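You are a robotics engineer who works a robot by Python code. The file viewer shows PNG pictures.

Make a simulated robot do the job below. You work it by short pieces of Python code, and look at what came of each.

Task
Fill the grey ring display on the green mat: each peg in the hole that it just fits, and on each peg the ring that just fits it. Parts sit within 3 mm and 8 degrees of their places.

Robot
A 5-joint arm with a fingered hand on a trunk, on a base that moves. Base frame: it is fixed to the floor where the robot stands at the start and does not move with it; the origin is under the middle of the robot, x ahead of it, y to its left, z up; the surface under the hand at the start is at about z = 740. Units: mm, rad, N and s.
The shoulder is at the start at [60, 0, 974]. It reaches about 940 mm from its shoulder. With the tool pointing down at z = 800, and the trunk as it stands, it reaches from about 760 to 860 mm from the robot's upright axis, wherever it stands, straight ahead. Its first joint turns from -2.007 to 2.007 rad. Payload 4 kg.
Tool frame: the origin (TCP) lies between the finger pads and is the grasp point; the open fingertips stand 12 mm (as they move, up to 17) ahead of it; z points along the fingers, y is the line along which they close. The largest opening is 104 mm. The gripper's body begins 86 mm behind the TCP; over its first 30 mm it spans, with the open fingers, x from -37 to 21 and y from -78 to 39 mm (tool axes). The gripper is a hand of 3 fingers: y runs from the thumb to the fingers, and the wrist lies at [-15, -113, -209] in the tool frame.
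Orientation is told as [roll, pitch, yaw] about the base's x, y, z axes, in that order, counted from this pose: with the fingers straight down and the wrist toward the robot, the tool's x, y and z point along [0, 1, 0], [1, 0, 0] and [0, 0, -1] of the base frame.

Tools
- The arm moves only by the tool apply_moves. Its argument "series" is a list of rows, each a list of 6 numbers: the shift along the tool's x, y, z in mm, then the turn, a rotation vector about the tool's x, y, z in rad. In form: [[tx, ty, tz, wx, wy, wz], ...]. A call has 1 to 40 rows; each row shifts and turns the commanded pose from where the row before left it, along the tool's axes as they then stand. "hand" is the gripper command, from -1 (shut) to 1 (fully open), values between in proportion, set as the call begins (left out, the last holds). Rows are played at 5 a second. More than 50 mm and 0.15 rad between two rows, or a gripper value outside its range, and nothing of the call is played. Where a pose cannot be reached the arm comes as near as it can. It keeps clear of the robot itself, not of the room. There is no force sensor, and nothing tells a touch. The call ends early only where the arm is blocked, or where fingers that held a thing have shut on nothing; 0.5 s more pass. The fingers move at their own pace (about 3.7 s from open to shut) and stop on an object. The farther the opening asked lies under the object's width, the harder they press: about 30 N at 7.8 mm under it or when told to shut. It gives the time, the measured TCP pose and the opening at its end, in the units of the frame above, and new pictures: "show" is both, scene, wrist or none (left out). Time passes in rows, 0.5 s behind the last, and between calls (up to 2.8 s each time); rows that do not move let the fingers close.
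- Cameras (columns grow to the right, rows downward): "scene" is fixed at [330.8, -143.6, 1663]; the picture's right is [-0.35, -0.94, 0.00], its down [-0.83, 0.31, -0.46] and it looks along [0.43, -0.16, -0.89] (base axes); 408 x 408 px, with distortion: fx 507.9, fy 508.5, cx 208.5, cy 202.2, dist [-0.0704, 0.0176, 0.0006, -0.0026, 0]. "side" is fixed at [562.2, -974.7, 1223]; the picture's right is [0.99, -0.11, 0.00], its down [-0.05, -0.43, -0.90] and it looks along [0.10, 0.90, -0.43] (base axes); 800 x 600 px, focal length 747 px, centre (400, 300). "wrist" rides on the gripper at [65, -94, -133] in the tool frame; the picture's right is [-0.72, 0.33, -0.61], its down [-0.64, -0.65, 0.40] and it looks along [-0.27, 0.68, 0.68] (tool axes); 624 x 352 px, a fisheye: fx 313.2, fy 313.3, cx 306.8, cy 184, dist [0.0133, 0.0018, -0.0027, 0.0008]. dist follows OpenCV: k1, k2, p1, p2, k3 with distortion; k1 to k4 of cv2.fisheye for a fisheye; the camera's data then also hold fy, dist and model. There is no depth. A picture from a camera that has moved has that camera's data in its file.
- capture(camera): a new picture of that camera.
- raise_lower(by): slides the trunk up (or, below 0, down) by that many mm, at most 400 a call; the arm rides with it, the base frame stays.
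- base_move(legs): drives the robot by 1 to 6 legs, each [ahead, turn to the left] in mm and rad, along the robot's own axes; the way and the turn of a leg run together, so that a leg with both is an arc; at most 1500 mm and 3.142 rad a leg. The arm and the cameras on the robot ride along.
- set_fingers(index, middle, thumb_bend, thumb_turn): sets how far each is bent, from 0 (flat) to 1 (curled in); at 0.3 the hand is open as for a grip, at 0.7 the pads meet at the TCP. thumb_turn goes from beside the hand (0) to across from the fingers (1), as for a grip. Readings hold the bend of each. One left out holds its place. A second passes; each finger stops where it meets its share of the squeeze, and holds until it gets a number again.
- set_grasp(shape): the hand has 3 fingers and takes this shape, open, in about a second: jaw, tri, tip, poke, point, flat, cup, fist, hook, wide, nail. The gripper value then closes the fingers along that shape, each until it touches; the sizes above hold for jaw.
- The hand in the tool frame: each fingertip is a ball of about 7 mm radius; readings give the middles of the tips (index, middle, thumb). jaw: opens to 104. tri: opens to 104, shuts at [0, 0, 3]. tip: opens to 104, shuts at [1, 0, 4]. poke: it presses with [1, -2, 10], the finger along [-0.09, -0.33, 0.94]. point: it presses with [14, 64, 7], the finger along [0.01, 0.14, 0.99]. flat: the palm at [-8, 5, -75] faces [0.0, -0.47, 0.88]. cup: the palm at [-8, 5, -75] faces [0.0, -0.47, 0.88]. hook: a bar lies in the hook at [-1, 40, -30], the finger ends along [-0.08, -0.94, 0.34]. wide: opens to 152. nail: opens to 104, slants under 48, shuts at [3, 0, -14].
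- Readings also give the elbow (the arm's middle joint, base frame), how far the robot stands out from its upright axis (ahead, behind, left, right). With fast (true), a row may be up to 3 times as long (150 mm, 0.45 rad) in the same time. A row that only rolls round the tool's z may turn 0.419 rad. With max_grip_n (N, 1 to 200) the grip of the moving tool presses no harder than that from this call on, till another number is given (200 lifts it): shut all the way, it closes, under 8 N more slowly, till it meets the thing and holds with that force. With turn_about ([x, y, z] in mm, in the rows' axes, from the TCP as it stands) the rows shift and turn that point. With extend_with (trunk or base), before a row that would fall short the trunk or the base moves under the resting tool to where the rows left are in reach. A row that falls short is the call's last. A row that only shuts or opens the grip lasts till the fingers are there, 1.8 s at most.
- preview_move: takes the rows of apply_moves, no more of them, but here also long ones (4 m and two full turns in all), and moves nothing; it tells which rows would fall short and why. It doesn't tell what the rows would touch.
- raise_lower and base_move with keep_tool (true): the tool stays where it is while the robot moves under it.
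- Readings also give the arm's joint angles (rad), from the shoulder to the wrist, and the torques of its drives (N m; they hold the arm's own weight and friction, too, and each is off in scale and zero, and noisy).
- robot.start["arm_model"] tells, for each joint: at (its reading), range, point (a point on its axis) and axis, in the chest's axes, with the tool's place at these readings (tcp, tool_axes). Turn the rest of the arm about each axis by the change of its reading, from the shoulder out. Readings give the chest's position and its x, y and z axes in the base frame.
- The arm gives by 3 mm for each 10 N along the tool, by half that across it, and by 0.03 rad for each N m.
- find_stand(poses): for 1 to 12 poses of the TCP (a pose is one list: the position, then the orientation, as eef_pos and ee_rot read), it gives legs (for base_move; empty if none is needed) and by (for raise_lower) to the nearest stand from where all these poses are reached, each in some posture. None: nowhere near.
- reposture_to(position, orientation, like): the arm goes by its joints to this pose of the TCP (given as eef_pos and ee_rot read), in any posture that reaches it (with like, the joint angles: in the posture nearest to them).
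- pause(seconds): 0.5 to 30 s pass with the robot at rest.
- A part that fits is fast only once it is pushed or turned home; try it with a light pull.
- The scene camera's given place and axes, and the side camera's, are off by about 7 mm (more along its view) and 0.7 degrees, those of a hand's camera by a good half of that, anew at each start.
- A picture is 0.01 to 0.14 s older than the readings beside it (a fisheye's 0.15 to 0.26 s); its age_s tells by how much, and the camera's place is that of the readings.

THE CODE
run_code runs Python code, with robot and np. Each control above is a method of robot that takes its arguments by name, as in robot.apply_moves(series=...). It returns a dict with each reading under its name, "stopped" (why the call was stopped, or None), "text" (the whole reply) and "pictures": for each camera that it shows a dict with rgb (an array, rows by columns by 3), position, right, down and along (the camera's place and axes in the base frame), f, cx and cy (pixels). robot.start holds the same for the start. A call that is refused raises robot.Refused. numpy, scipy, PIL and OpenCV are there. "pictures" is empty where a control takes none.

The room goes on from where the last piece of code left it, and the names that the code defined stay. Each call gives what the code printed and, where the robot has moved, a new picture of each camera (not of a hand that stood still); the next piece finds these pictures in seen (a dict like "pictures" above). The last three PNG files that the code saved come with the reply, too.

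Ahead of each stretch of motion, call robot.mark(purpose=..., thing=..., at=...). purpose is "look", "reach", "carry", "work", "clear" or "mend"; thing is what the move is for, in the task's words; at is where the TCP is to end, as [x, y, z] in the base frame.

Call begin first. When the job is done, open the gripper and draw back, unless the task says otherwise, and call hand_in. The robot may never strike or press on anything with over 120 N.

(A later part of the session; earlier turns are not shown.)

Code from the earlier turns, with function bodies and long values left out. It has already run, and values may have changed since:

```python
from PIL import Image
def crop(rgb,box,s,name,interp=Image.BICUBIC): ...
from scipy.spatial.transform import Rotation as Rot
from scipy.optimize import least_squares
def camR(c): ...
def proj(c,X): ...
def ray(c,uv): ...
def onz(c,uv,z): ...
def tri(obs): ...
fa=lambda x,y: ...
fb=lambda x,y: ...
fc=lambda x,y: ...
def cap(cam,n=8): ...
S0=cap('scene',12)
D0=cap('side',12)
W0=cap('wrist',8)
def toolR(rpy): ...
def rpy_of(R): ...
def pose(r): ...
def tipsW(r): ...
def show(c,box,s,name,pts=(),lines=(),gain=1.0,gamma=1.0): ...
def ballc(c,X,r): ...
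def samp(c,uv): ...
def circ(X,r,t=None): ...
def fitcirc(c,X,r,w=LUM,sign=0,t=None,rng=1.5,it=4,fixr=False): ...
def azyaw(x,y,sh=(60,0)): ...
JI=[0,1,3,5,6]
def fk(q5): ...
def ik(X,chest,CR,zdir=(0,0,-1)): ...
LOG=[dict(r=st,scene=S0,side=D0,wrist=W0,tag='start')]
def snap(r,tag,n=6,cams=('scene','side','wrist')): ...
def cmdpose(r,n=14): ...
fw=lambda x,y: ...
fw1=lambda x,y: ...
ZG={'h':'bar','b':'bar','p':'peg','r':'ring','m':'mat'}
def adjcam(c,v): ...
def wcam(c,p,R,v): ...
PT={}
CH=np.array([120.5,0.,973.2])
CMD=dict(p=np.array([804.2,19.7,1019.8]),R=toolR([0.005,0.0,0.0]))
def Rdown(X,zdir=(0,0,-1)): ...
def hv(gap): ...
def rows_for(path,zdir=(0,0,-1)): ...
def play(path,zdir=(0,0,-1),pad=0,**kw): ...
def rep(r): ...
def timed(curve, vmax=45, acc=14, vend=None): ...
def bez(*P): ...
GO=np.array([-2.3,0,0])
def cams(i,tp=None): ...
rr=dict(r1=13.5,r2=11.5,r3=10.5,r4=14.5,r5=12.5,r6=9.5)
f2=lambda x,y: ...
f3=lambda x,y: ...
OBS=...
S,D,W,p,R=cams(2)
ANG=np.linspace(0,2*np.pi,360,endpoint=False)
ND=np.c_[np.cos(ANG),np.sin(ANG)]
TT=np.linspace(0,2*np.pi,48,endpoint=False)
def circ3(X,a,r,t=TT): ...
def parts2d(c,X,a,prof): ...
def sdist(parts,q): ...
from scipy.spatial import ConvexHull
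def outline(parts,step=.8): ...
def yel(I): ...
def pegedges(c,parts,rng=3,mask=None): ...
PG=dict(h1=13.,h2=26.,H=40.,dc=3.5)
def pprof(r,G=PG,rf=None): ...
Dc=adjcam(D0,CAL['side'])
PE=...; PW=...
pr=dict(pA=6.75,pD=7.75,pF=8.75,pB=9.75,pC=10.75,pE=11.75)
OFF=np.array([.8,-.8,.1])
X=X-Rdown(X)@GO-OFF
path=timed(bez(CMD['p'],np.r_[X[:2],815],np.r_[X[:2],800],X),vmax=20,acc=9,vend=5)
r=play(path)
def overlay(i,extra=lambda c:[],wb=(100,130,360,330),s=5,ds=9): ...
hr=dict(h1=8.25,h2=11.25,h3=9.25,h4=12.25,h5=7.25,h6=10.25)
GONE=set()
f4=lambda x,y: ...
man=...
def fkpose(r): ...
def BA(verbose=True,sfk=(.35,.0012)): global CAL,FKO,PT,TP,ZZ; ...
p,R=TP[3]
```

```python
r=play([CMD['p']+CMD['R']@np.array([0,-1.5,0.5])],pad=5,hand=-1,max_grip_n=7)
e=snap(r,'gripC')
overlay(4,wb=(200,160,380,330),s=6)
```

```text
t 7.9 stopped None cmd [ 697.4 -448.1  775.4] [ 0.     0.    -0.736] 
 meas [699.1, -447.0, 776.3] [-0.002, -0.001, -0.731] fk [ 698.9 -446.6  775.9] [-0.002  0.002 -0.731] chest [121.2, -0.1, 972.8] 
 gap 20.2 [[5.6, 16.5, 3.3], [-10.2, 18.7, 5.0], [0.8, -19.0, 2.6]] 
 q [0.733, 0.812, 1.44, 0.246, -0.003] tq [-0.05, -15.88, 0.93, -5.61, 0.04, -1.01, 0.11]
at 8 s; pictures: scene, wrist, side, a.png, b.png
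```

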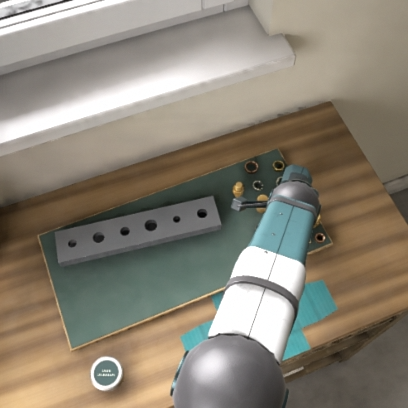

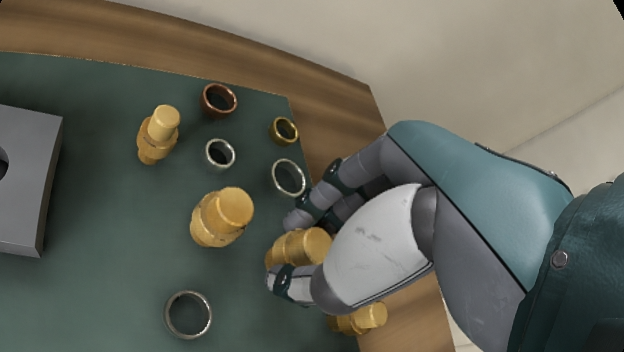

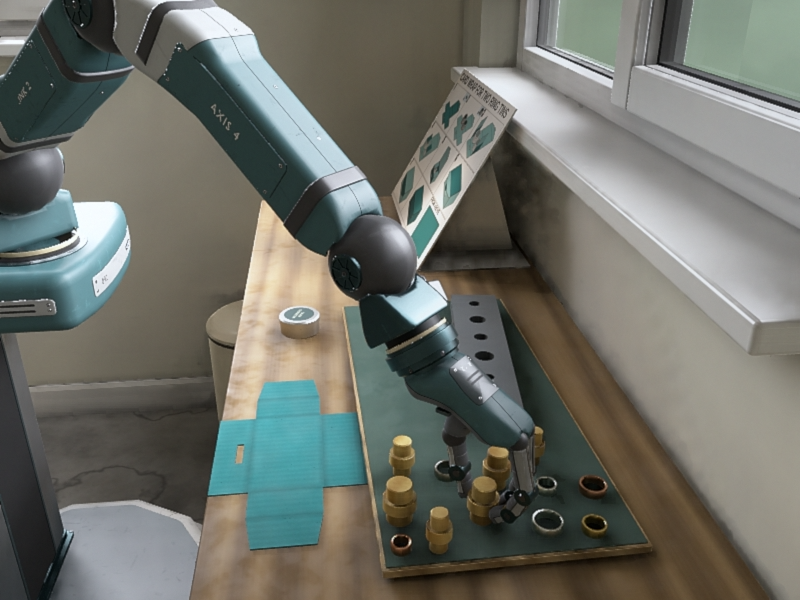

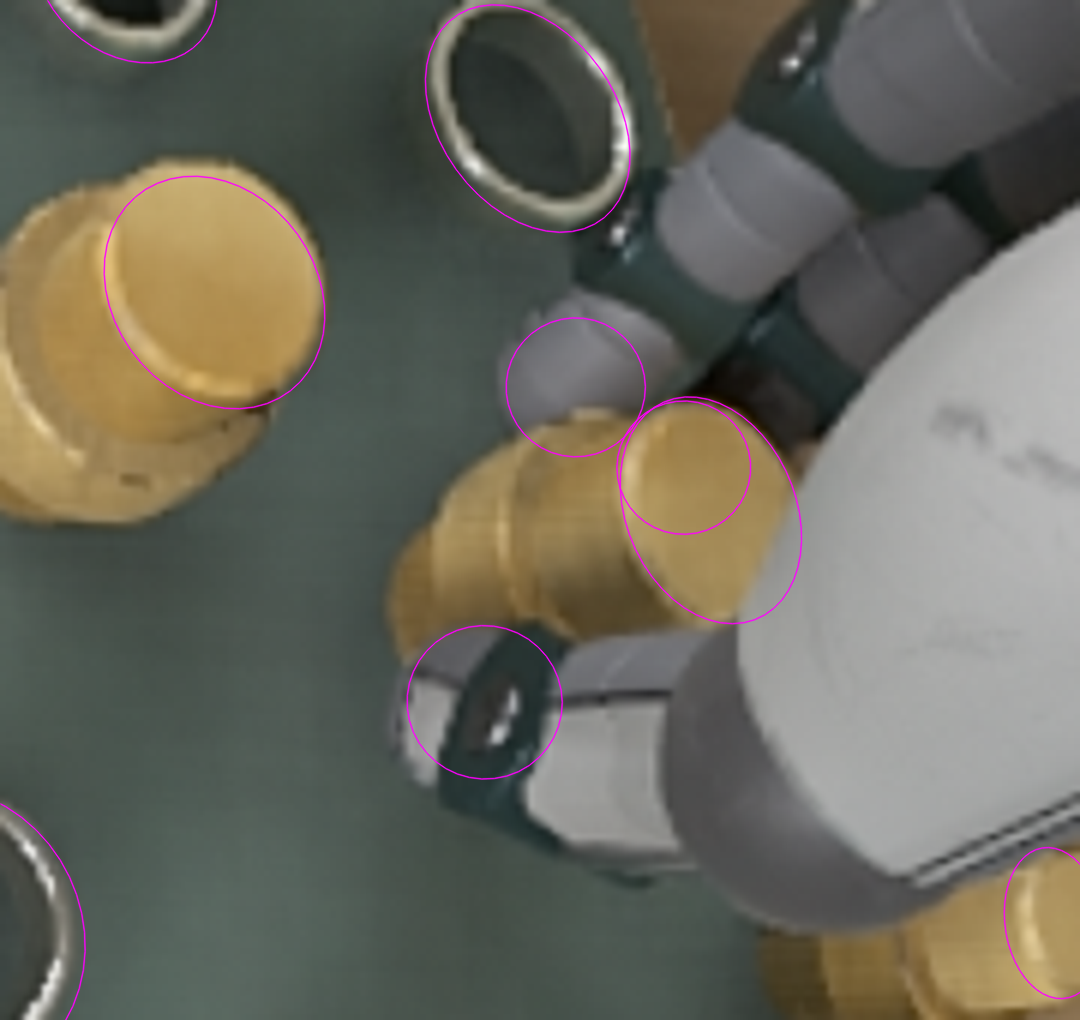

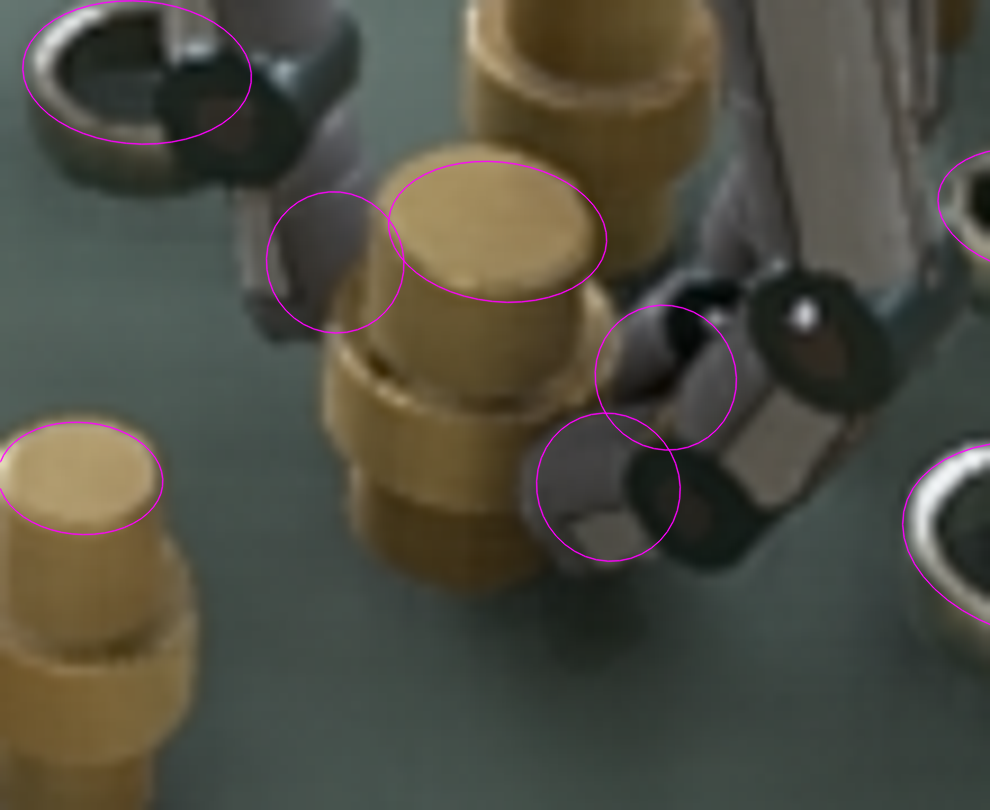

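```python
def arc(A,B,zc,up=25,dn=20):
    # straight up, rounded over at height zc, straight down
    A=np.array(A,float);B=np.array(B,float); d=B-A; d[2]=0; L=np.linalg.norm(d); u=d/L; w=min(45,L/2)
    a1=np.r_[A[:2],max(A[2],zc-up)]; a2=np.r_[A[:2],zc]; b2=np.r_[B[:2],zc]; b1=np.r_[B[:2],max(B[2],zc-dn)]
    return np.concatenate([bez(A,a1),bez(a1,a2,a2+u*w),bez(b2-u*w,b2,b1),bez(b1,B)])
X=np.r_[PT['h2'][:2],812]; X=X-Rdown(X)@np.array([-3,0,0])-OFF
robot.mark(purpose='carry',thing='21 mm peg',at=[float(X[0]),float(X[1]),786])
path=timed(arc(CMD['p'],X,838,up=20),vmax=45,acc=10,vend=9); print(len(path))
r=play(path); GONE.add('pC')
e=snap(r,'overh2')
overlay(5,wb=(100,130,380,352),s=5)
```

```text
15
t 11.4 stopped None cmd [766.6 -87.8 811.9] [ 0.     0.    -0.174] 
 meas [766.5, -88.0, 811.1] [-0.001, -0.004, -0.173] fk [765.5 -87.1 810.3] [-0.002  0.    -0.171] chest [121.2, 0.0, 972.8] 
 gap 21.3 [[5.9, 15.6, 4.2], [-11.1, 17.0, 4.4], [-0.2, -19.1, 3.2]] 
 q [0.173, 0.529, 1.84, 0.127, -0.003] tq [-0.1, -12.8, 1.04, -5.17, 0.09, -1.21, 0.07]
at 11 s; pictures: scene, wrist, side, a.png, b.png
```

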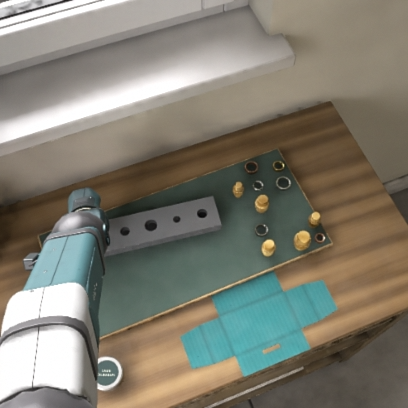

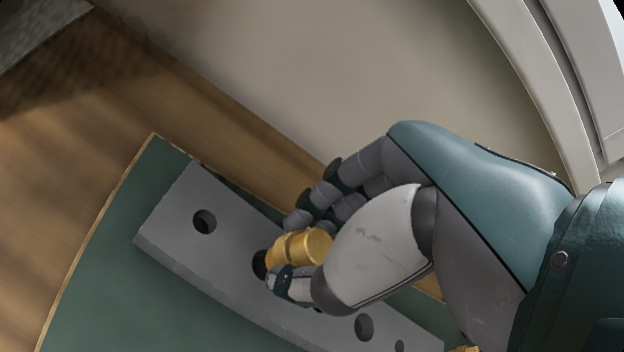

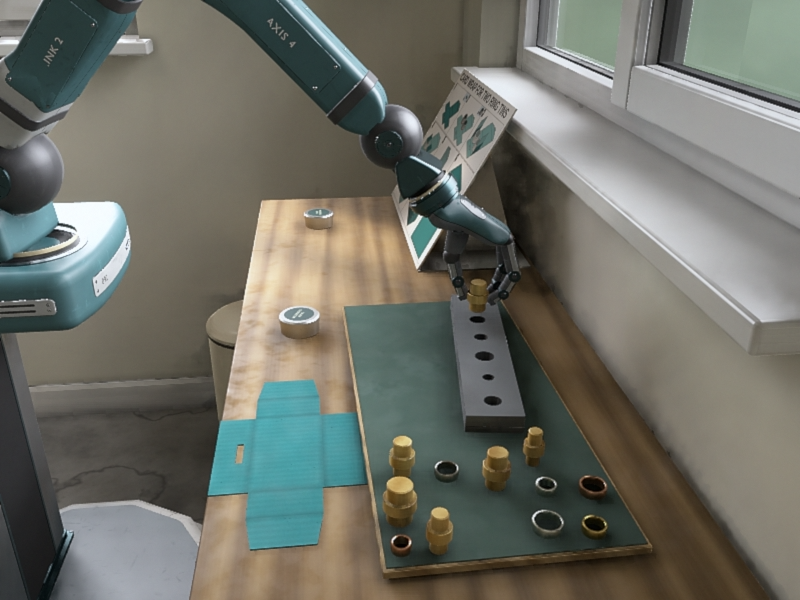

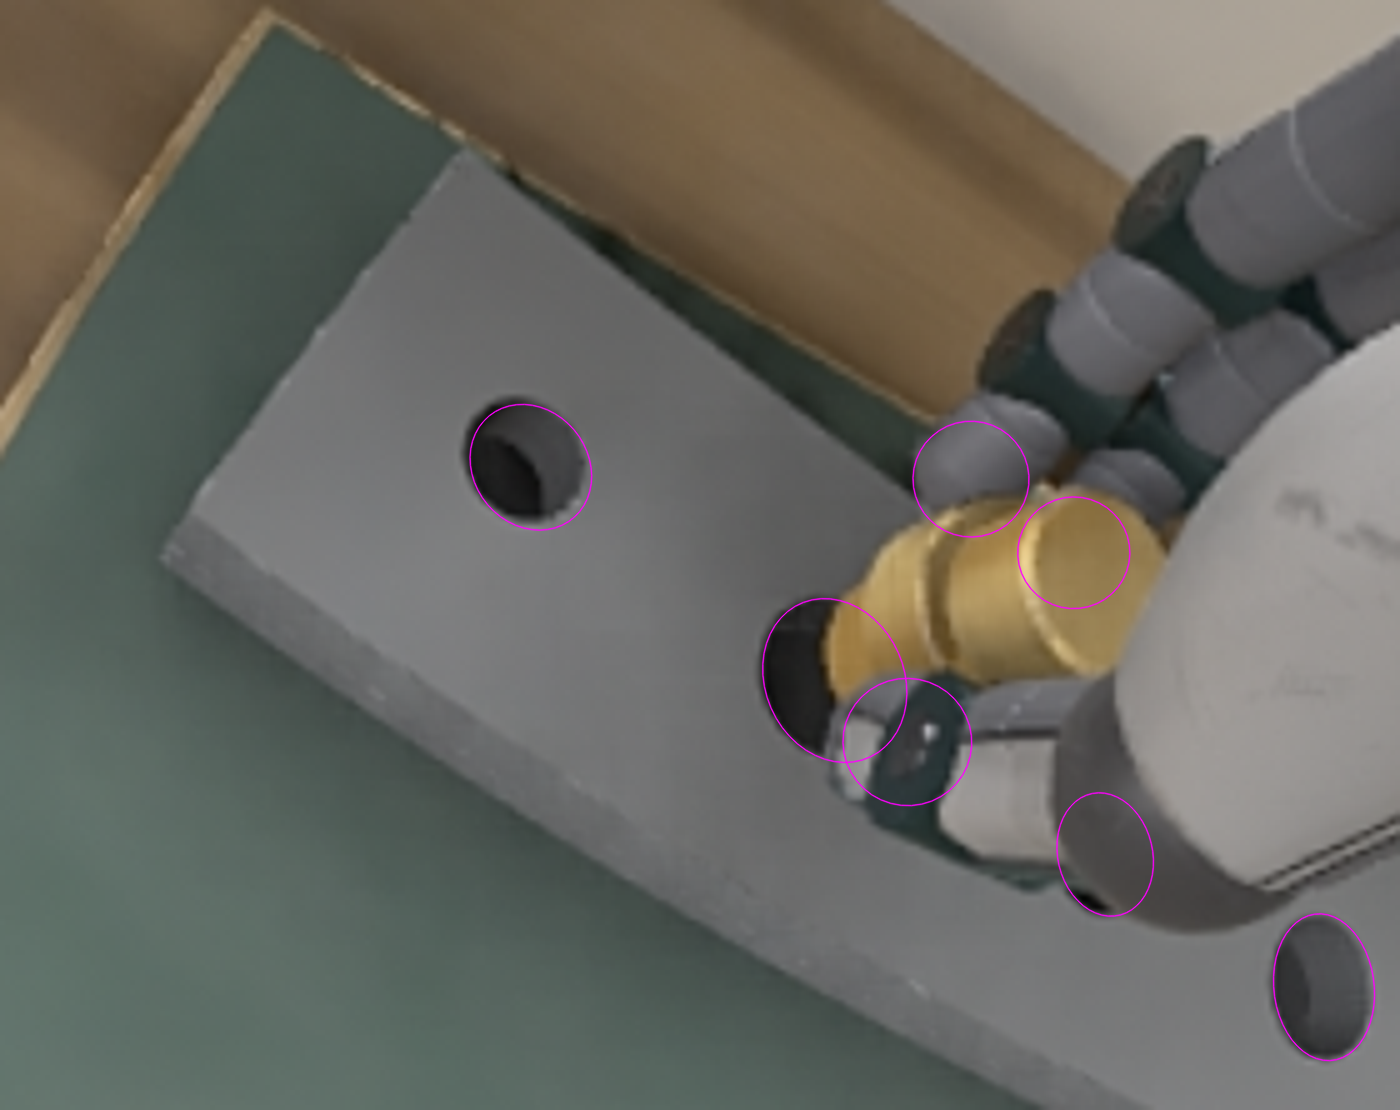

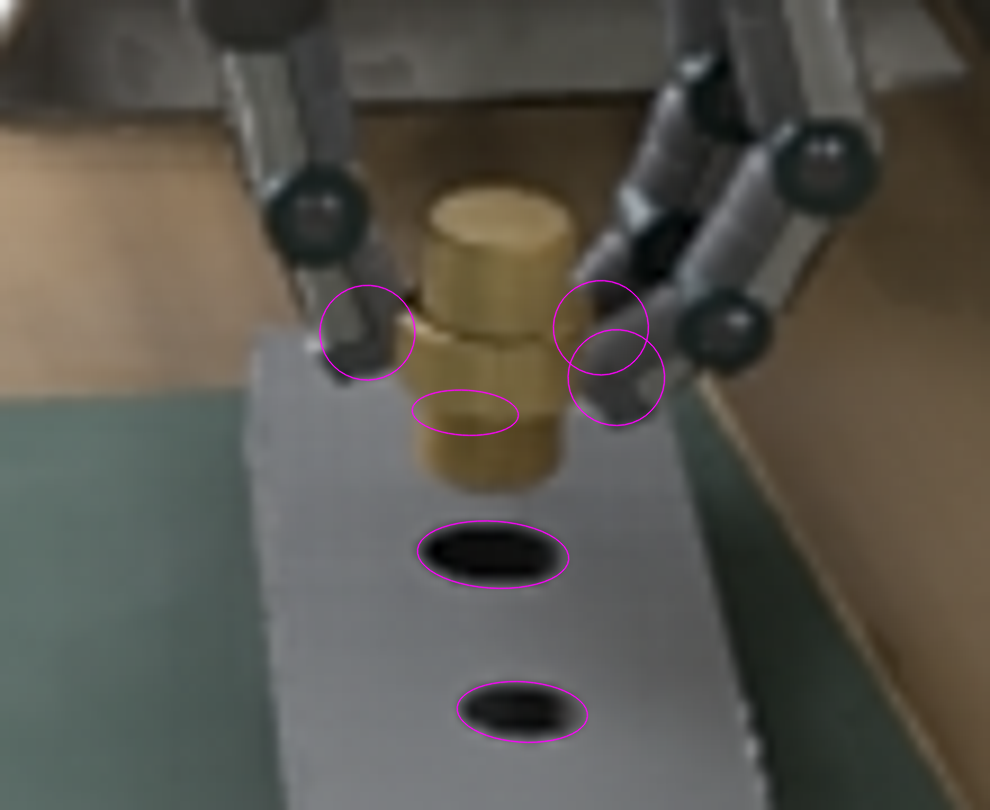

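```python
S,D,W,p,R=cams(5)
for k,t,fx,sg in [('h1',None,False,.25),('h2',np.linspace(.9,3.3,24),True,.4),('h4',None,False,.3),('h5',np.linspace(-1,2.2,24),True,.6)]:
    X,rad,e_=fitcirc(W,PT[k],hr[k],sign=1,t=t,fixr=fx,rng=2.2); print(k,(X-PT[k]).round(2),2*rad,e_); OBS.append(('wrist',5,k,proj(W,X)[0],sg))
f5=lambda x,y:np.array([100+x/5,130+y/5])
OBS+=[('wrist',5,'b2',f5(466,146),.5),('wrist',5,'b1',f5(190,509),.5),('wrist',5,'m2',f5(270,10),.6)]
BA(sfk=(.8,.002))
def fitpeg(i,k,X0,a0=(0,0,1),maskW=None,maskD=None,tp=None,plot=True,tprior=.08,useD=True):
    S,D,W,p,R=cams(i,tp); prof=pprof(pr[k]); v=np.r_[X0,a0[0],a0[1]]; cs=[W,D] if useD else [W]
    for it,rg in enumerate((3,2,1.5,1.5)):
        Es=[pegedges(c,parts2d(c,v[:3],[v[3],v[4],1],prof),rg if c is W else min(rg,2),mask=m) for c,m in zip(cs,(maskW,maskD))]
        v0=v.copy()
        f=lambda d:np.concatenate([sdist(parts2d(c,(v0+d)[:3],[v0[3]+d[3],v0[4]+d[4],1],prof),E)/.35 for c,E in zip(cs,Es) if len(E)]+[(v0+d)[3:]/tprior*2])
        o=least_squares(f,np.zeros(5),loss='cauchy',f_scale=1.5,x_scale=[1,1,1,.03,.03]); v=v0+o.x
    sd=np.sqrt(np.diag(np.linalg.inv(o.jac.T@o.jac)))*2
    print(k,'foot',v[:3].round(2),'tilt',v[3:].round(3),'sd',sd.round(3),'n',[len(E) for E in Es],'rms',(np.std(o.fun)*.35).round(2),'\n in tool: foot',(R.T@(v[:3]-p)).round(2),'collar',(R.T@(v[:3]+19.3*np.r_[v[3:],1]-p)).round(2))
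    if plot:
        ims=[]
        for c,E,hw,s in zip(cs,Es,(55,27),(7,14)):
            a=np.r_[v[3:],1]; u=proj(c,v[:3]+a*12)[0].astype(int)
            L=[proj(c,circ3(v[:3]+a*z,a,rad,np.linspace(0,2*np.pi,49))) for rad,z0,z1 in prof for z in ((z0,z1) if z0>0 and z1<30 else (z0,) if z0==0 else (z1,))]
            im=show(c,(u[0]-hw,u[1]-hw,u[0]+hw,u[1]+hw),s,None,E[::2],L,gamma=.8); ims.append(im[:756,:756])
        Image.fromarray(np.concatenate(ims,1)).save('a.png')
    return v
p,R=TP[5]
v=fitpeg(5,'pC',p+R@[-3,0,24.5]); print('hole-foot',(PT['h2']-v[:3]).round(2))
```

```text
h1 [0.41 1.21 0.  ] 16.29259613836505 0.23224745137892167
h2 [-0.02  0.49  0.  ] 22.5 0.17720217929412097
h4 [-0.23  0.72  0.  ] 24.081110917167667 0.24925844438864692
h5 [-0.88  0.43  0.  ] 14.5 0.15396464040787017
scene [  5.3  -5.6 -20.5] [-0.0011 -0.     -0.0152]
side [-3.7  2.9 -0.3] [-0.0062 -0.003   0.0043]
wrist [ 0.8 -0.6 -4.3] [-0.0084 -0.0034 -0.0025]
{'bar': 773.5, 'mat': 750.3, 'peg': 790.8, 'ring': 760.6} FKO [ 2.2400e-02 -1.6029e+00  5.8690e-01  3.0000e-04 -2.8000e-03 -1.7000e-03]
b1 [745.4  -8.7]; b2 [807.9 -16.5]; b3 [ 769.5 -323.4]; b4 [ 706.4 -315.6]; h1 [772.8 -42.1]; h2 [766.7 -91.5]; h3 [ 760.5 -141.1]; h4 [ 754.1 -190.4]; h5 [ 748.  -239.8]; h6 [ 741.9 -289.3]; m1 [590.5  14.2]; m2 [826.4  19.5]; m3 [ 837.7 -497.3]; m4 [ 602.3 -500.7]; pA [ 764.6 -374.5]; pB [ 719.1 -404.9]; pC [ 697.7 -451.3]; pD [ 650.8 -482.3]; pE [ 621.2 -442.4]; pF [ 631.3 -377.5]; r1 [ 809.7 -423.2]; r2 [ 792.3 -475.8]; r3 [ 765.4 -418. ]; r4 [ 751.9 -467.5]; r5 [ 674.  -384.5]; r6 [ 618.2 -480.1]; sg1 [867.6 152.1]; sg2 [719.2 151.7]; tin [527.5 -34.5]; 
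rms 0.3845699551215437
('scene', 0, 'm3') [ 0.21 -1.3 ]
('wrist', 0, 'T1') [-1.23  0.92]
('side', 2, 'T1') [ 0.8  -1.29]
('wrist', 3, 'r5') [-0.07 -1.21]
1 [ 803.9   18.9 1019.9] [ 0.0043 -0.0038  0.0014] -meas [ 0.4  0.  -0.2] -fk [ 0.1 -1.9  0.9] [ 0.0001 -0.0038 -0.002 ]
2 [ 702.7 -449.2  831.5] [ 0.0009  0.0011 -0.7309] -meas [-0.2  0.7 -0.7] -fk [ 0.  -1.   0.6] [ 0.0009 -0.0022 -0.0016]
3 [ 699.9 -450.2  776.7] [-4.000e-04 -1.100e-03 -7.327e-01] -meas [1.2 0.2 1.1] -fk [-0.8 -1.9  0.2] [ 0.0003 -0.0018 -0.0022]
5 [766.3 -88.6 810.9] [-0.0014 -0.003  -0.1716] -meas [-0.2 -0.6 -0.2] -fk [ 0.8 -1.5  0.7] [-0.0001 -0.0032 -0.001 ]
pC foot [765.19 -91.95 789.46] tilt [-0.017 -0.017] sd [0.19  0.152 0.194 0.008 0.009] n [111, 69] rms 0.44 
 in tool: foot [-3.47 -0.58 21.45] collar [-3.88 -0.79  2.15]
hole-foot [  1.5    0.48 -15.96]
at 11 s; pictures: a.png
```

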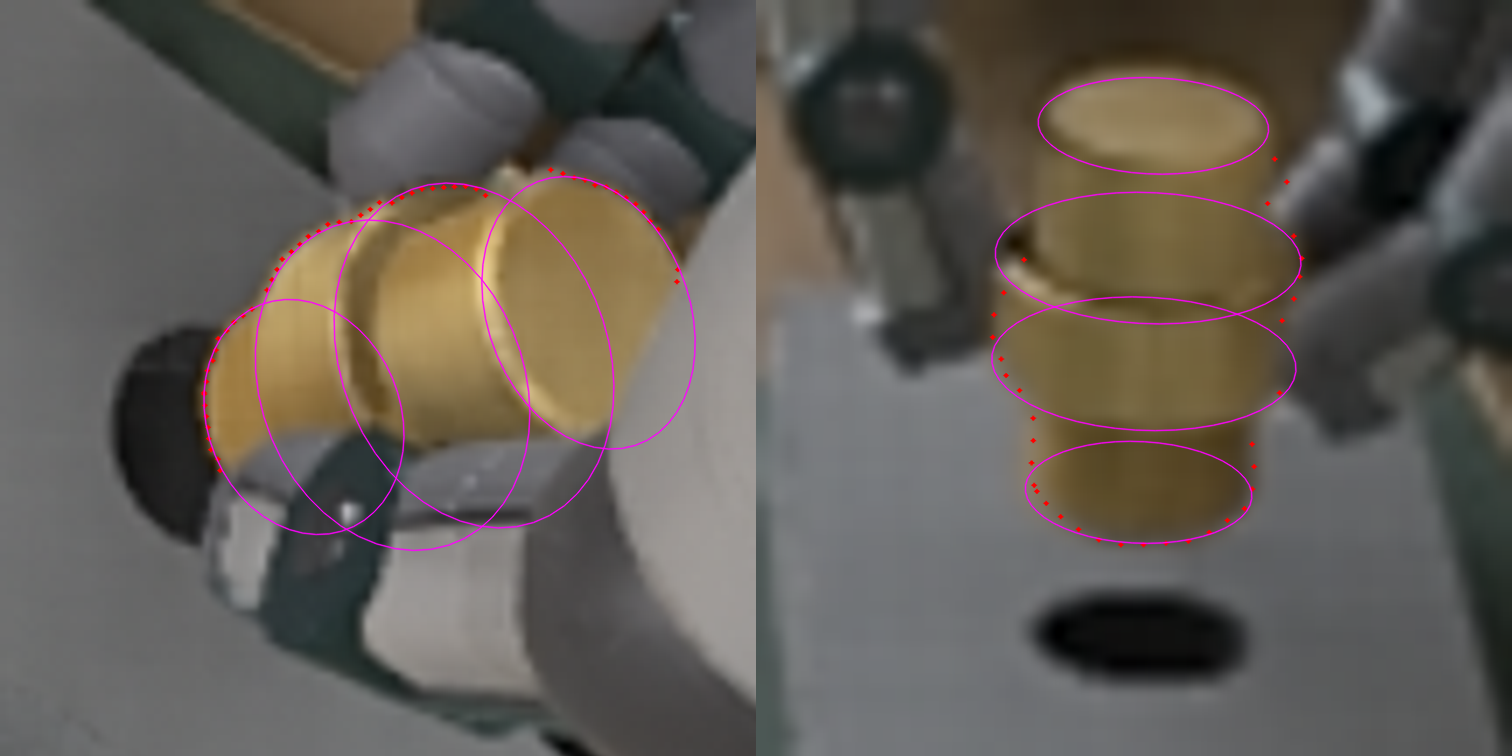

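```python
def step(d,vmax=8,acc=5,vend=3,**kw):
    d=np.array(d,float); A=CMD['p']; B=A+d
    return play(timed(bez(A,A+d*[1,1,.35],A+d*[1,1,.6],B),vmax=vmax,acc=acc,vend=vend),**kw)
def holeobs(i,W,ks,plot=False):
    out=[]
    for k,t,sg in ks:
        X,rad,e_=fitcirc(W,PT[k],hr[k]-.1,sign=1,t=t,fixr=t is not None,rng=2.2); out.append((k,proj(W,X)[0],sg))
    return out
def prior_pose(i,ref):
    pf,Rf=fkpose(LOG[i]['r']); p0,R0_=fkpose(LOG[ref]['r'])
    return pf+TP[ref][0]-p0, TP[ref][1]@R0_.T@Rf
def locate(i,obs,p0,Rp,sp=.5,sr=.0015):
    Wc={k:v for k,v in LOG[i]['wrist'].items() if k not in('rgb','f32','spl')}
    g=lambda x:(p0+x[:3],Rot.from_rotvec(x[3:]).as_matrix()@Rp)
    def f(x):
        c=wcam(Wc,*g(x),CAL['wrist'])
        return np.r_[np.ravel([(proj(c,PT[k])[0]-uv)/s for k,uv,s in obs]),x[:3]/sp,x[3:]/sr]
    o=least_squares(f,np.zeros(6),x_scale=[1,1,1,.003,.003,.003],loss='soft_l1',f_scale=2); TP[i]=g(o.x)
    print('located',TP[i][0].round(2),'vs prior',o.x[:3].round(2),o.x[3:].round(4),'minus cmd',(TP[i][0]-CMD['p']).round(2),'res',o.fun[:-6].round(1))
r=step([1.6,.55,-13])
e=snap(r,'nearh2'); i=len(LOG)-1
tp=prior_pose(i,i-1); W=cams(i,tp)[2]
locate(i,holeobs(i,W,[('h1',None,.25),('h4',None,.3)]),*tp)
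p,R=TP[i]; v=fitpeg(i,'pC',p+R@[-3.5,-.6,21.5]); print('hole-foot',(PT['h2']-v[:3]).round(2))
```

```text
t 12.6 stopped None cmd [768.2 -87.2 798.9] [ 0.     0.    -0.173] 
 meas [767.8, -88.0, 798.0] [-0.001, -0.004, -0.173] fk [768.1 -86.3 798.2] [-0.001 -0.002 -0.169] chest [121.2, 0.0, 972.8] 
 gap 21.3 [[5.9, 15.6, 4.2], [-11.1, 17.0, 4.4], [-0.2, -19.1, 3.2]] 
 q [0.171, 0.557, 1.836, 0.101, -0.002] tq [0.02, -13.95, 0.73, -4.96, 0.09, -0.96, 0.07]
located [768.1  -88.04 798.54] vs prior [-0.82 -0.23 -0.28] [-0.      0.0001 -0.    ] minus cmd [-0.13 -0.81 -0.36] res [-0.   0.3 -0.1  0.2]
pC foot [767.08 -91.8  776.44] tilt [ 0.001 -0.005] sd [0.202 0.15  0.24  0.009 0.008] n [126, 74] rms 0.51 
 in tool: foot [-3.86 -0.48 22.1 ] collar [-3.96 -0.35  2.8 ]
hole-foot [-0.39  0.33 -2.94]
at 13 s; pictures: scene, wrist, side, a.png
```

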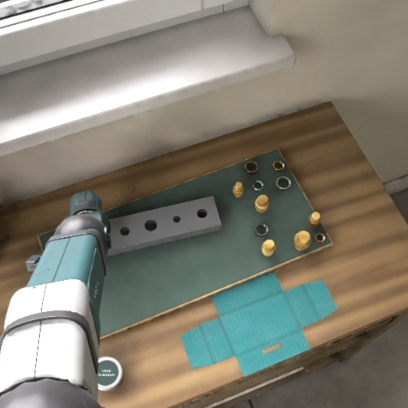

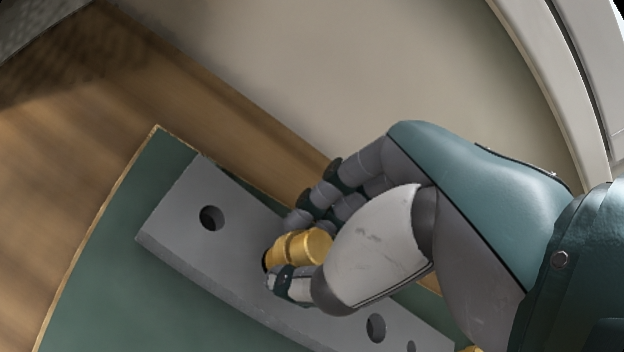

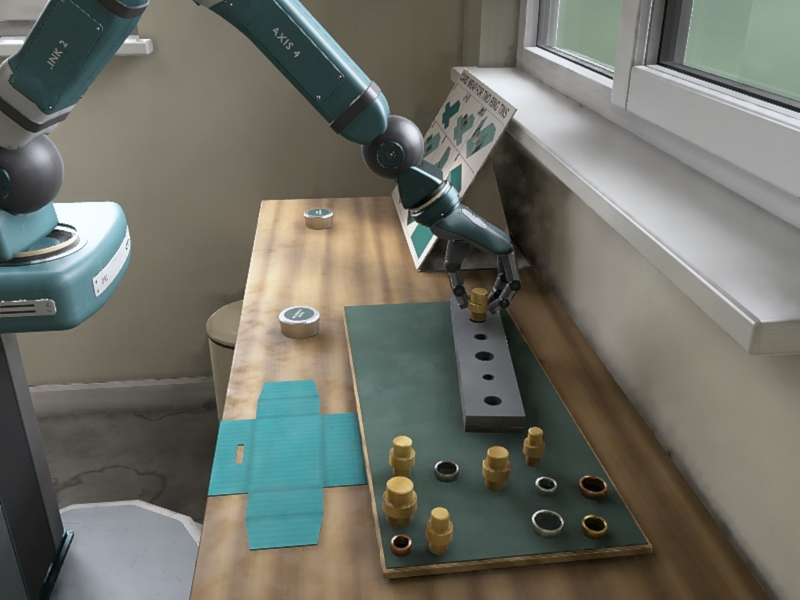

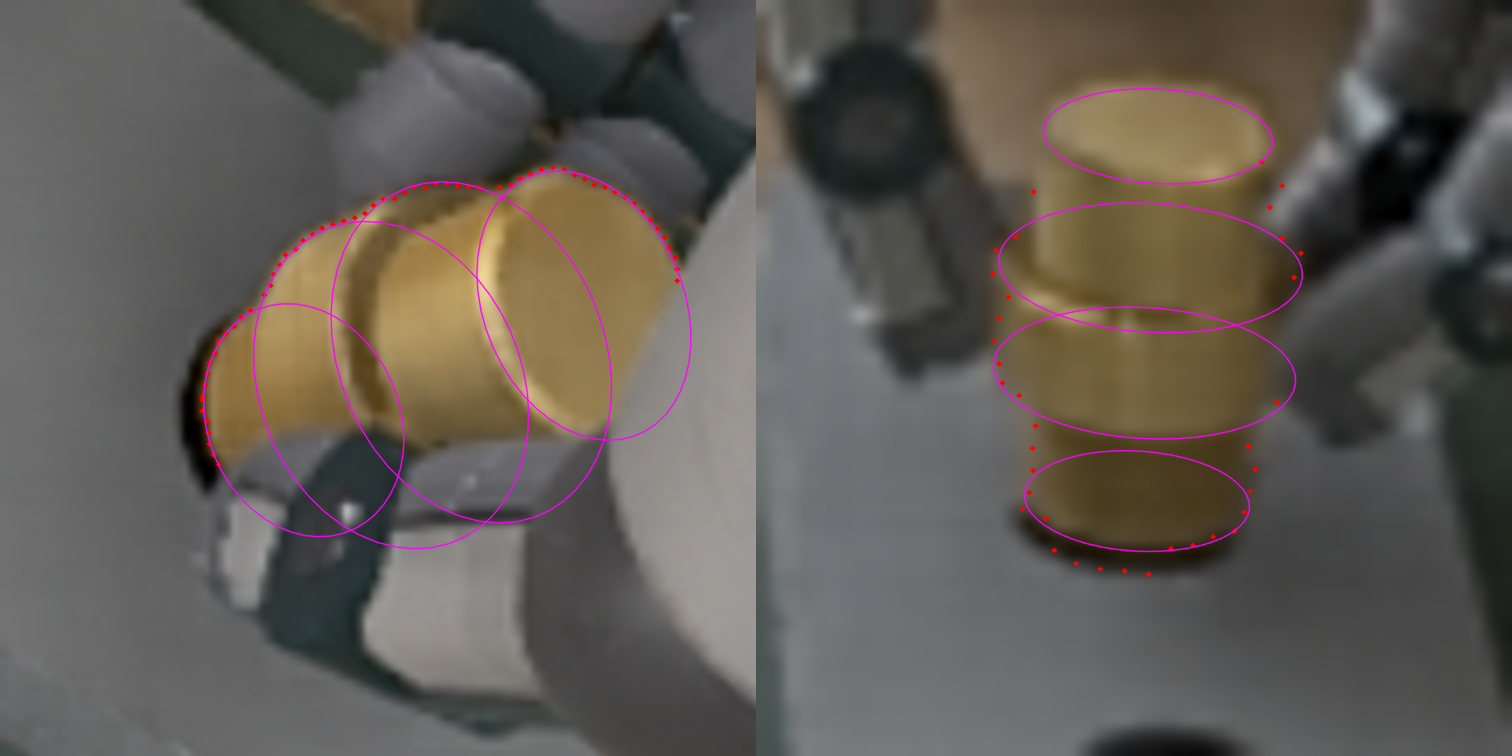

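```python
for j,c in ((5,[766.6,-87.8,811.9]),(6,CMD['p'].copy())): LOG[j]['cmd']=(np.array(c),Rdown(c))
_snap=snap
def snap(r,tag,n=5,cams=('scene','side','wrist')):
    e=_snap(r,tag,n,cams); e['cmd']=(CMD['p'].copy(),CMD['R'].copy()); return e
def prior_pose(i,ref):
    return LOG[i]['cmd'][0]+TP[ref][0]-LOG[ref]['cmd'][0], TP[ref][1]@LOG[ref]['cmd'][1].T@LOG[i]['cmd'][1]
r=step([-.3,.15,-13],vmax=3.5,acc=3,vend=3)
e=snap(r,'inh2'); i=len(LOG)-1
tp=prior_pose(i,i-1); W=cams(i,tp)[2]
locate(i,holeobs(i,W,[('h1',None,.25),('h4',None,.3)]),*tp)
p,R=TP[i]; v=fitpeg(i,'pC',p+R@[-3.5,-.6,21.5]); print('hole-foot',(PT['h2']-v[:3]).round(2))
```

```text
t 13.9 stopped None cmd [767.9 -87.1 785.9] [ 0.     0.    -0.172] 
 meas [768.7, -88.2, 784.9] [-0.001, -0.004, -0.173] fk [767.8 -86.3 785.6] [-0.001 -0.002 -0.169] chest [121.2, 0.0, 972.8] 
 gap 21.1 [[5.9, 15.6, 4.2], [-11.1, 17.0, 4.4], [1.3, -18.4, 3.3]] 
 q [0.171, 0.581, 1.84, 0.073, -0.002] tq [0.2, -13.38, 0.99, -4.72, 0.09, -1.28, 0.11]
located [768.41 -88.05 786.77] vs prior [ 0.61 -0.15  1.23] [-0.0002 -0.     -0.0005] minus cmd [ 0.48 -0.97  0.87] res [ 0.1 -0.5  0.5  0.3]
pC foot [767.26 -91.29 765.22] tilt [-0.016 -0.023] sd [0.359 0.474 0.233 0.014 0.023] n [85, 59] rms 0.53 
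 in tool: foot [-3.37 -0.69 21.55] collar [-3.88 -0.83  2.25]
hole-foot [-0.57 -0.18  8.28]
at 14 s; pictures: scene, wrist, side, a.png
```

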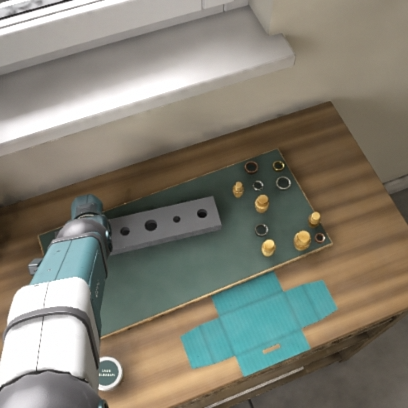

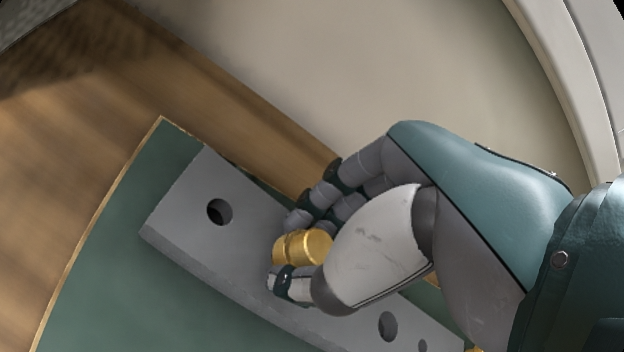

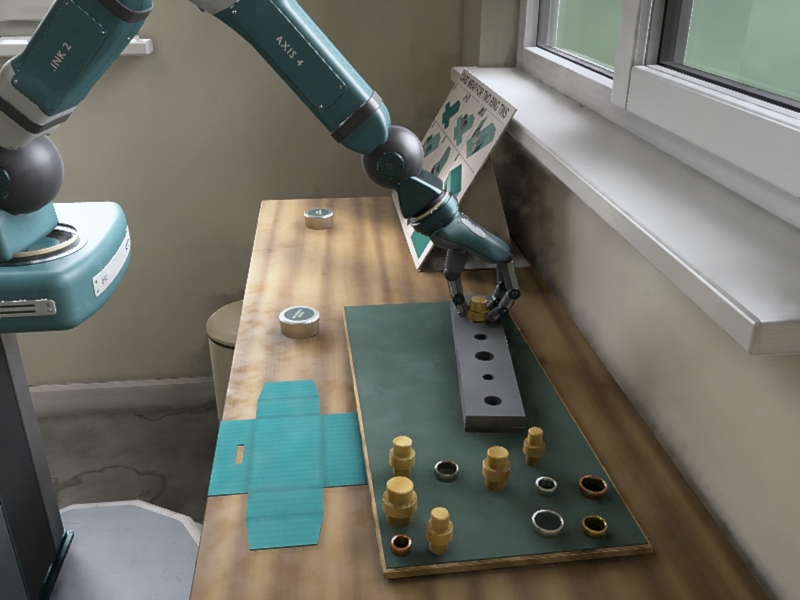

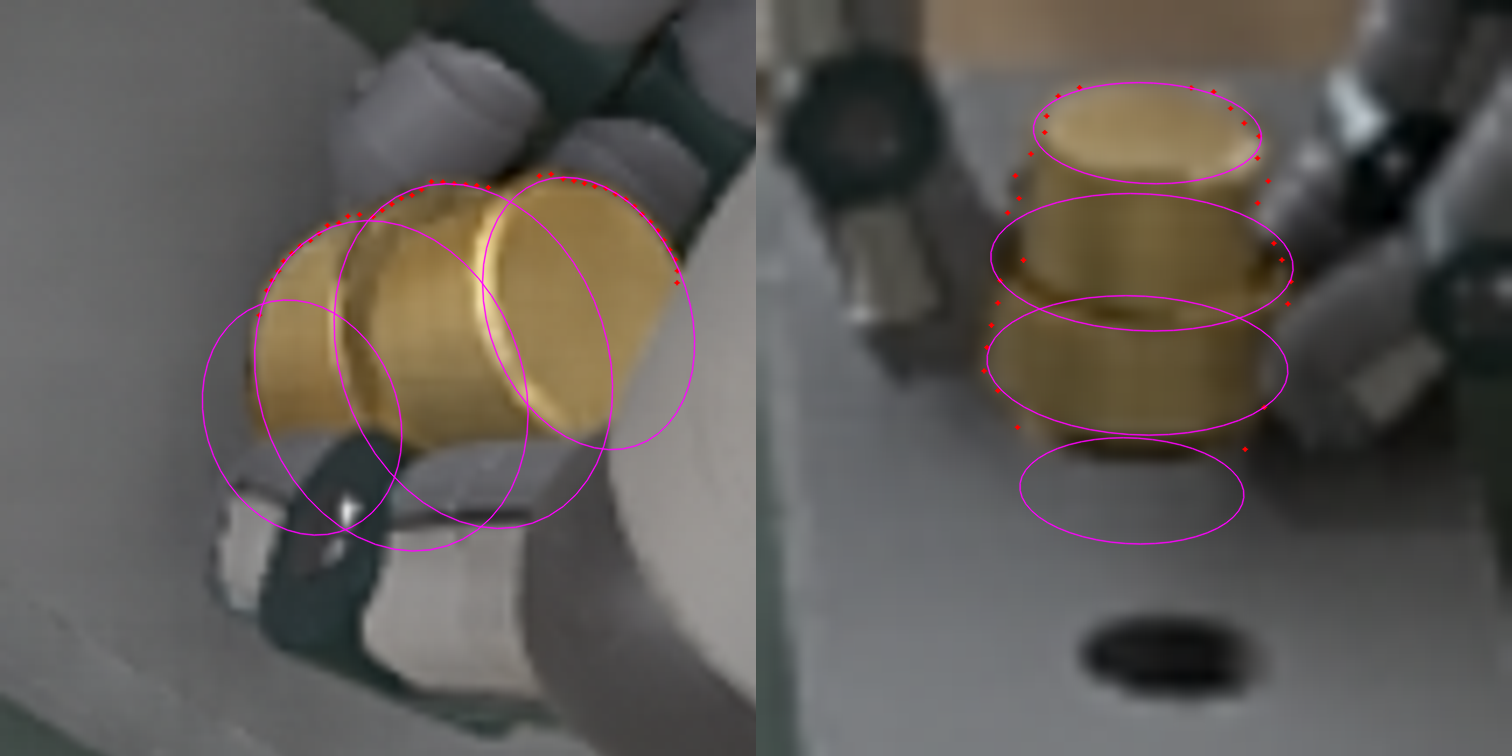

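```python
robot.mark(purpose='clear',thing='21 mm peg',at=[float(CMD['p'][0]),float(CMD['p'][1]),830])
r=robot.apply_moves(series=[[0.]*6],hand=hv(38)); rep(r)
e=snap(r,'relh2'); i=len(LOG)-1
tp=prior_pose(i,i-1); W=cams(i,tp)[2]
locate(i,holeobs(i,W,[('h1',None,.25),('h4',None,.3)]),*tp)
p,R=TP[i]; v=fitpeg(i,'pC',PT['h2']-[0,0,13.7]); print('hole-foot',(PT['h2']-v[:3]).round(2))
```

```text
t 15.0 stopped None cmd [767.9 -87.1 785.9] [ 0.     0.    -0.172] 
 meas [768.8, -88.2, 785.0] [-0.001, -0.004, -0.173] fk [767.8 -86.3 785.6] [-0.001 -0.002 -0.169] chest [121.2, 0.0, 972.8] 
 gap 35.1 [[6.4, 26.0, 4.3], [-10.9, 25.6, 4.3], [-0.2, -26.1, 2.9]] 
 q [0.171, 0.581, 1.84, 0.073, -0.002] tq [-0.04, -13.66, 0.91, -4.77, 0.1, -1.05, 0.07]
located [768.2  -87.83 785.86] vs prior [-0.21  0.22 -0.91] [ 0.0005 -0.      0.0002] minus cmd [ 0.27 -0.75 -0.04] res [ 0.   0.2 -0.7 -0.2]
pC foot [766.57 -91.1  760.51] tilt [ 0.003 -0.004] sd [0.419 0.373 0.159 0.016 0.016] n [114, 65] rms 0.51 
 in tool: foot [-3.49 -1.17 25.34] collar [-3.57 -1.02  6.04]
hole-foot [ 0.12 -0.37 12.99]
at 15 s; pictures: scene, wrist, side, a.png
```

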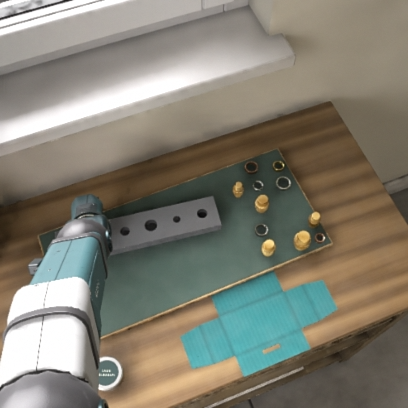

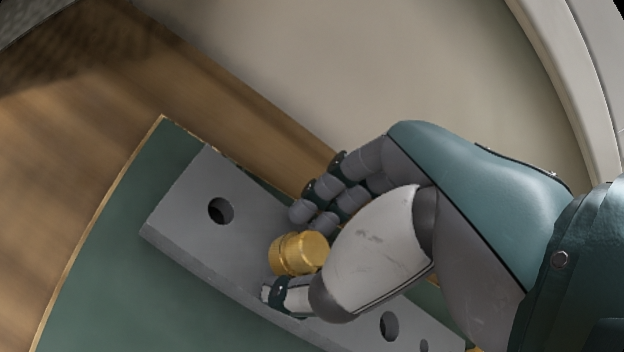

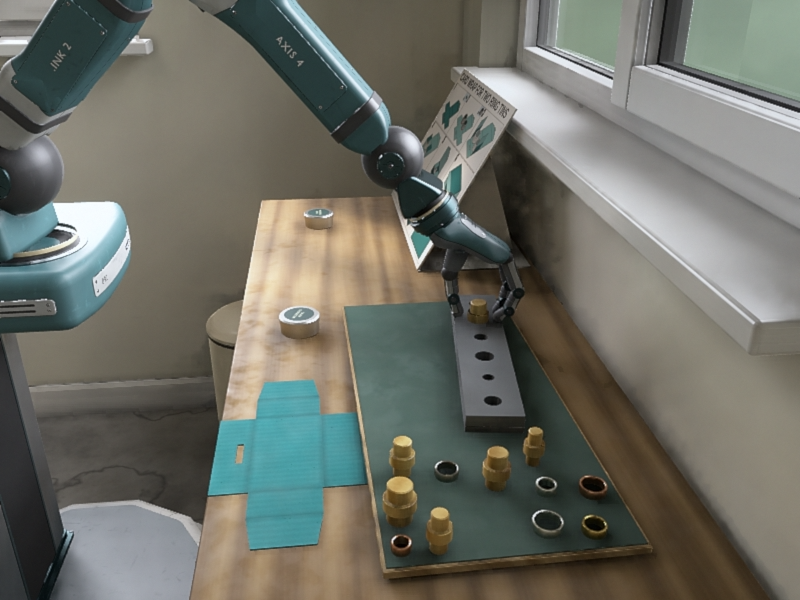

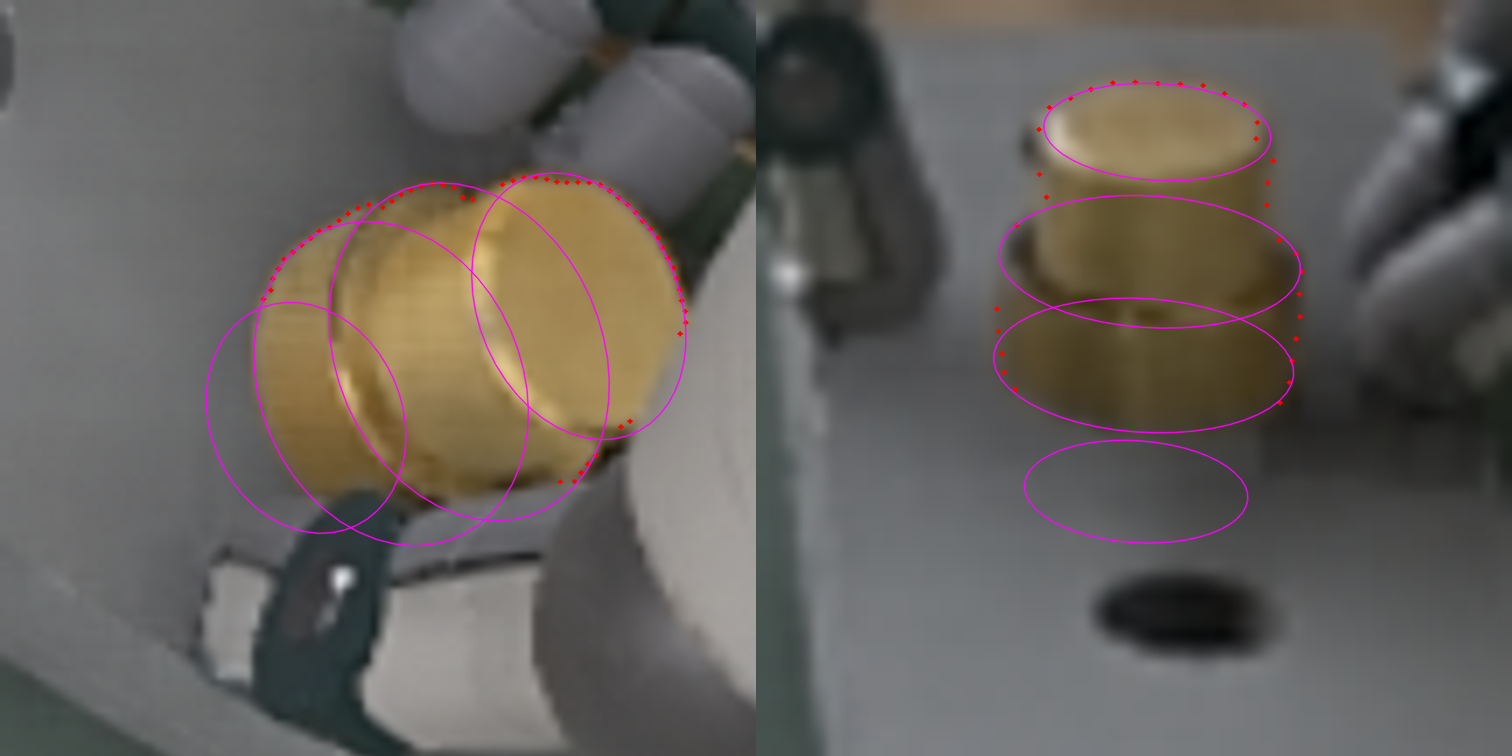

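```python
SEAT={'pC':v.copy()}
GO=np.array([-2.6,-.3,0]); OFFP=np.array([1.3,-1.1,.6]); OFFH=np.array([0,-.8,-.3])
X=np.r_[PT['pF'][:2],777.6]; X=X-Rdown(X)@GO-OFFP
robot.mark(purpose='reach',thing='17 mm peg',at=[float(a) for a in X])
path=timed(arc(CMD['p'],X,835,up=18,dn=22),vmax=45,acc=11,vend=6); print(len(path))
r=play(path,hand=hv(42))
e=snap(r,'atF'); i=len(LOG)-1
TP[i]=prior_pose(i,3)
overlay(i,wb=(0,40,380,352),s=4)
```

```text
15
t 18.3 stopped None cmd [ 631.9 -374.7  777. ] [ 0.     0.    -0.718] 
 meas [631.5, -375.8, 776.9] [0.0, 0.001, -0.718] fk [ 633.2 -373.9  776.8] [-0.    -0.001 -0.716] chest [121.2, -0.1, 972.8] 
 gap 40.1 [[5.9, 27.6, 4.4], [-10.4, 28.1, 4.0], [0.1, -28.5, 2.5]] 
 q [0.716, 0.585, 1.866, 0.044, 0.0] tq [-0.45, -13.57, 0.73, -4.77, 0.13, -1.19, 0.12]
Traceback (most recent call last):
  File "code23", line 9, in <module>
    TP[i]=prior_pose(i,3)
          ~~~~~~~~~~^^^^^
  File "code21", line 7, in prior_pose
    return LOG[i]['cmd'][0]+TP[ref][0]-LOG[ref]['cmd'][0], TP[ref][1]@LOG[ref]['cmd'][1].T@LOG[i]['cmd'][1]
                                       ~~~~~~~~^^^^^^^
KeyError: 'cmd'
at 18 s; pictures: scene, wrist, side
```

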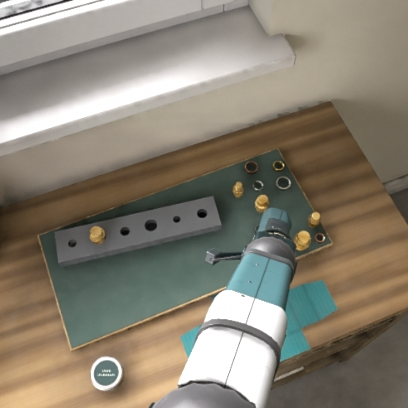

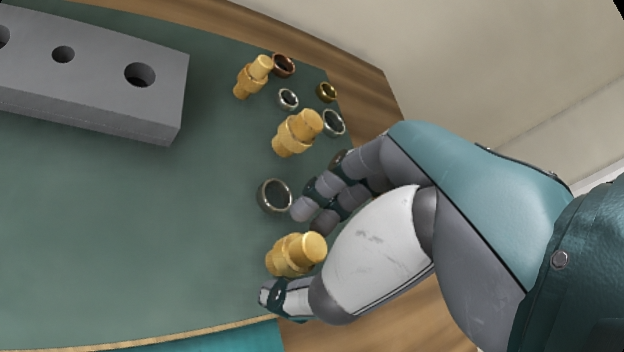

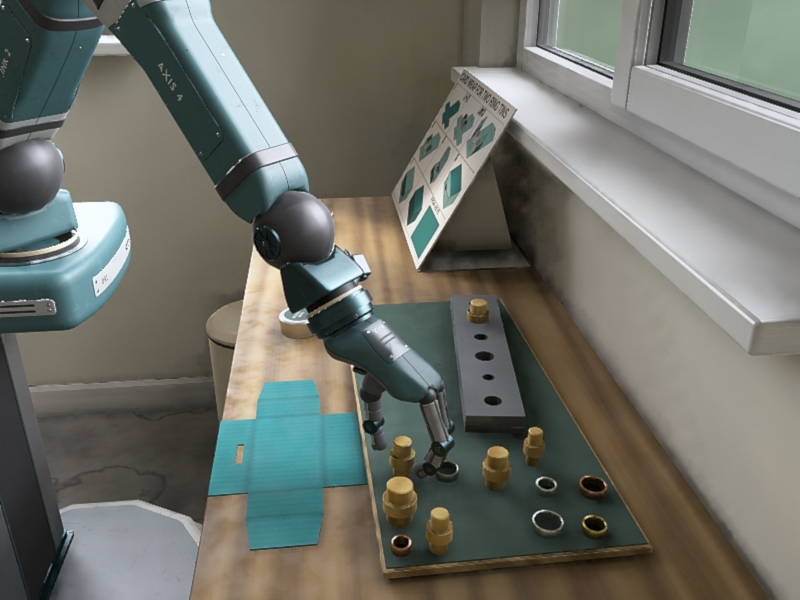

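```python
for j,c in ((2,[702.1,-448.7,832.]),(3,[698.5,-449.1,775.9])): LOG[j]['cmd']=(np.array(c),Rdown(c))
TP[i]=prior_pose(i,3)
def pegobs(W,ks):
    out=[]
    for k in ks:
        v=np.r_[PT[k][:2],ZZ['peg']-38.5]; prof=pprof(pr[k])
        for rg in (3,2,1.5):
            E=pegedges(W,parts2d(W,v,[0,0,1],prof),rg)
            o=least_squares(lambda d:sdist(parts2d(W,v+np.r_[d,0],[0,0,1],prof),E)/.35,np.zeros(2),loss='cauchy',f_scale=1.5); v[:2]+=o.x
        out.append((k,proj(W,v+[0,0,38.5])[0],.35))
    return out
W=cams(i)[2]
ob=holeobs(i,W,[('h5',None,.3),('h6',None,.3)])+pegobs(W,['pA','pB','pF'])
locate(i,ob,*TP[i],sp=.8,sr=.002)
p,R=TP[i]; Xp=onz(cams(i)[2],ob[-1][1],ZZ['peg'])[0]; print(Xp,PT['pF'],'collar in tool',R.T@(Xp-[0,0,19.2]-p))
overlay(i,wb=(0,20,380,352),s=4)
```

```text
located [ 632.88 -374.68  778.13] vs prior [-0.5   1.17  0.3 ] [ 0.0026 -0.0016 -0.0036] minus cmd [0.95 0.02 1.13] res [-1.9 -0.7  0.3 -0.4  1.1  1.6  1.5  2.  -1.5 -1.2]
[ 631.02411166 -377.84439396  790.75036855] [ 631.27883604 -377.54870117  790.75036855] collar in tool [-3.61928379  0.6882623   6.5660794 ]
at 18 s; pictures: a.png, b.png
```

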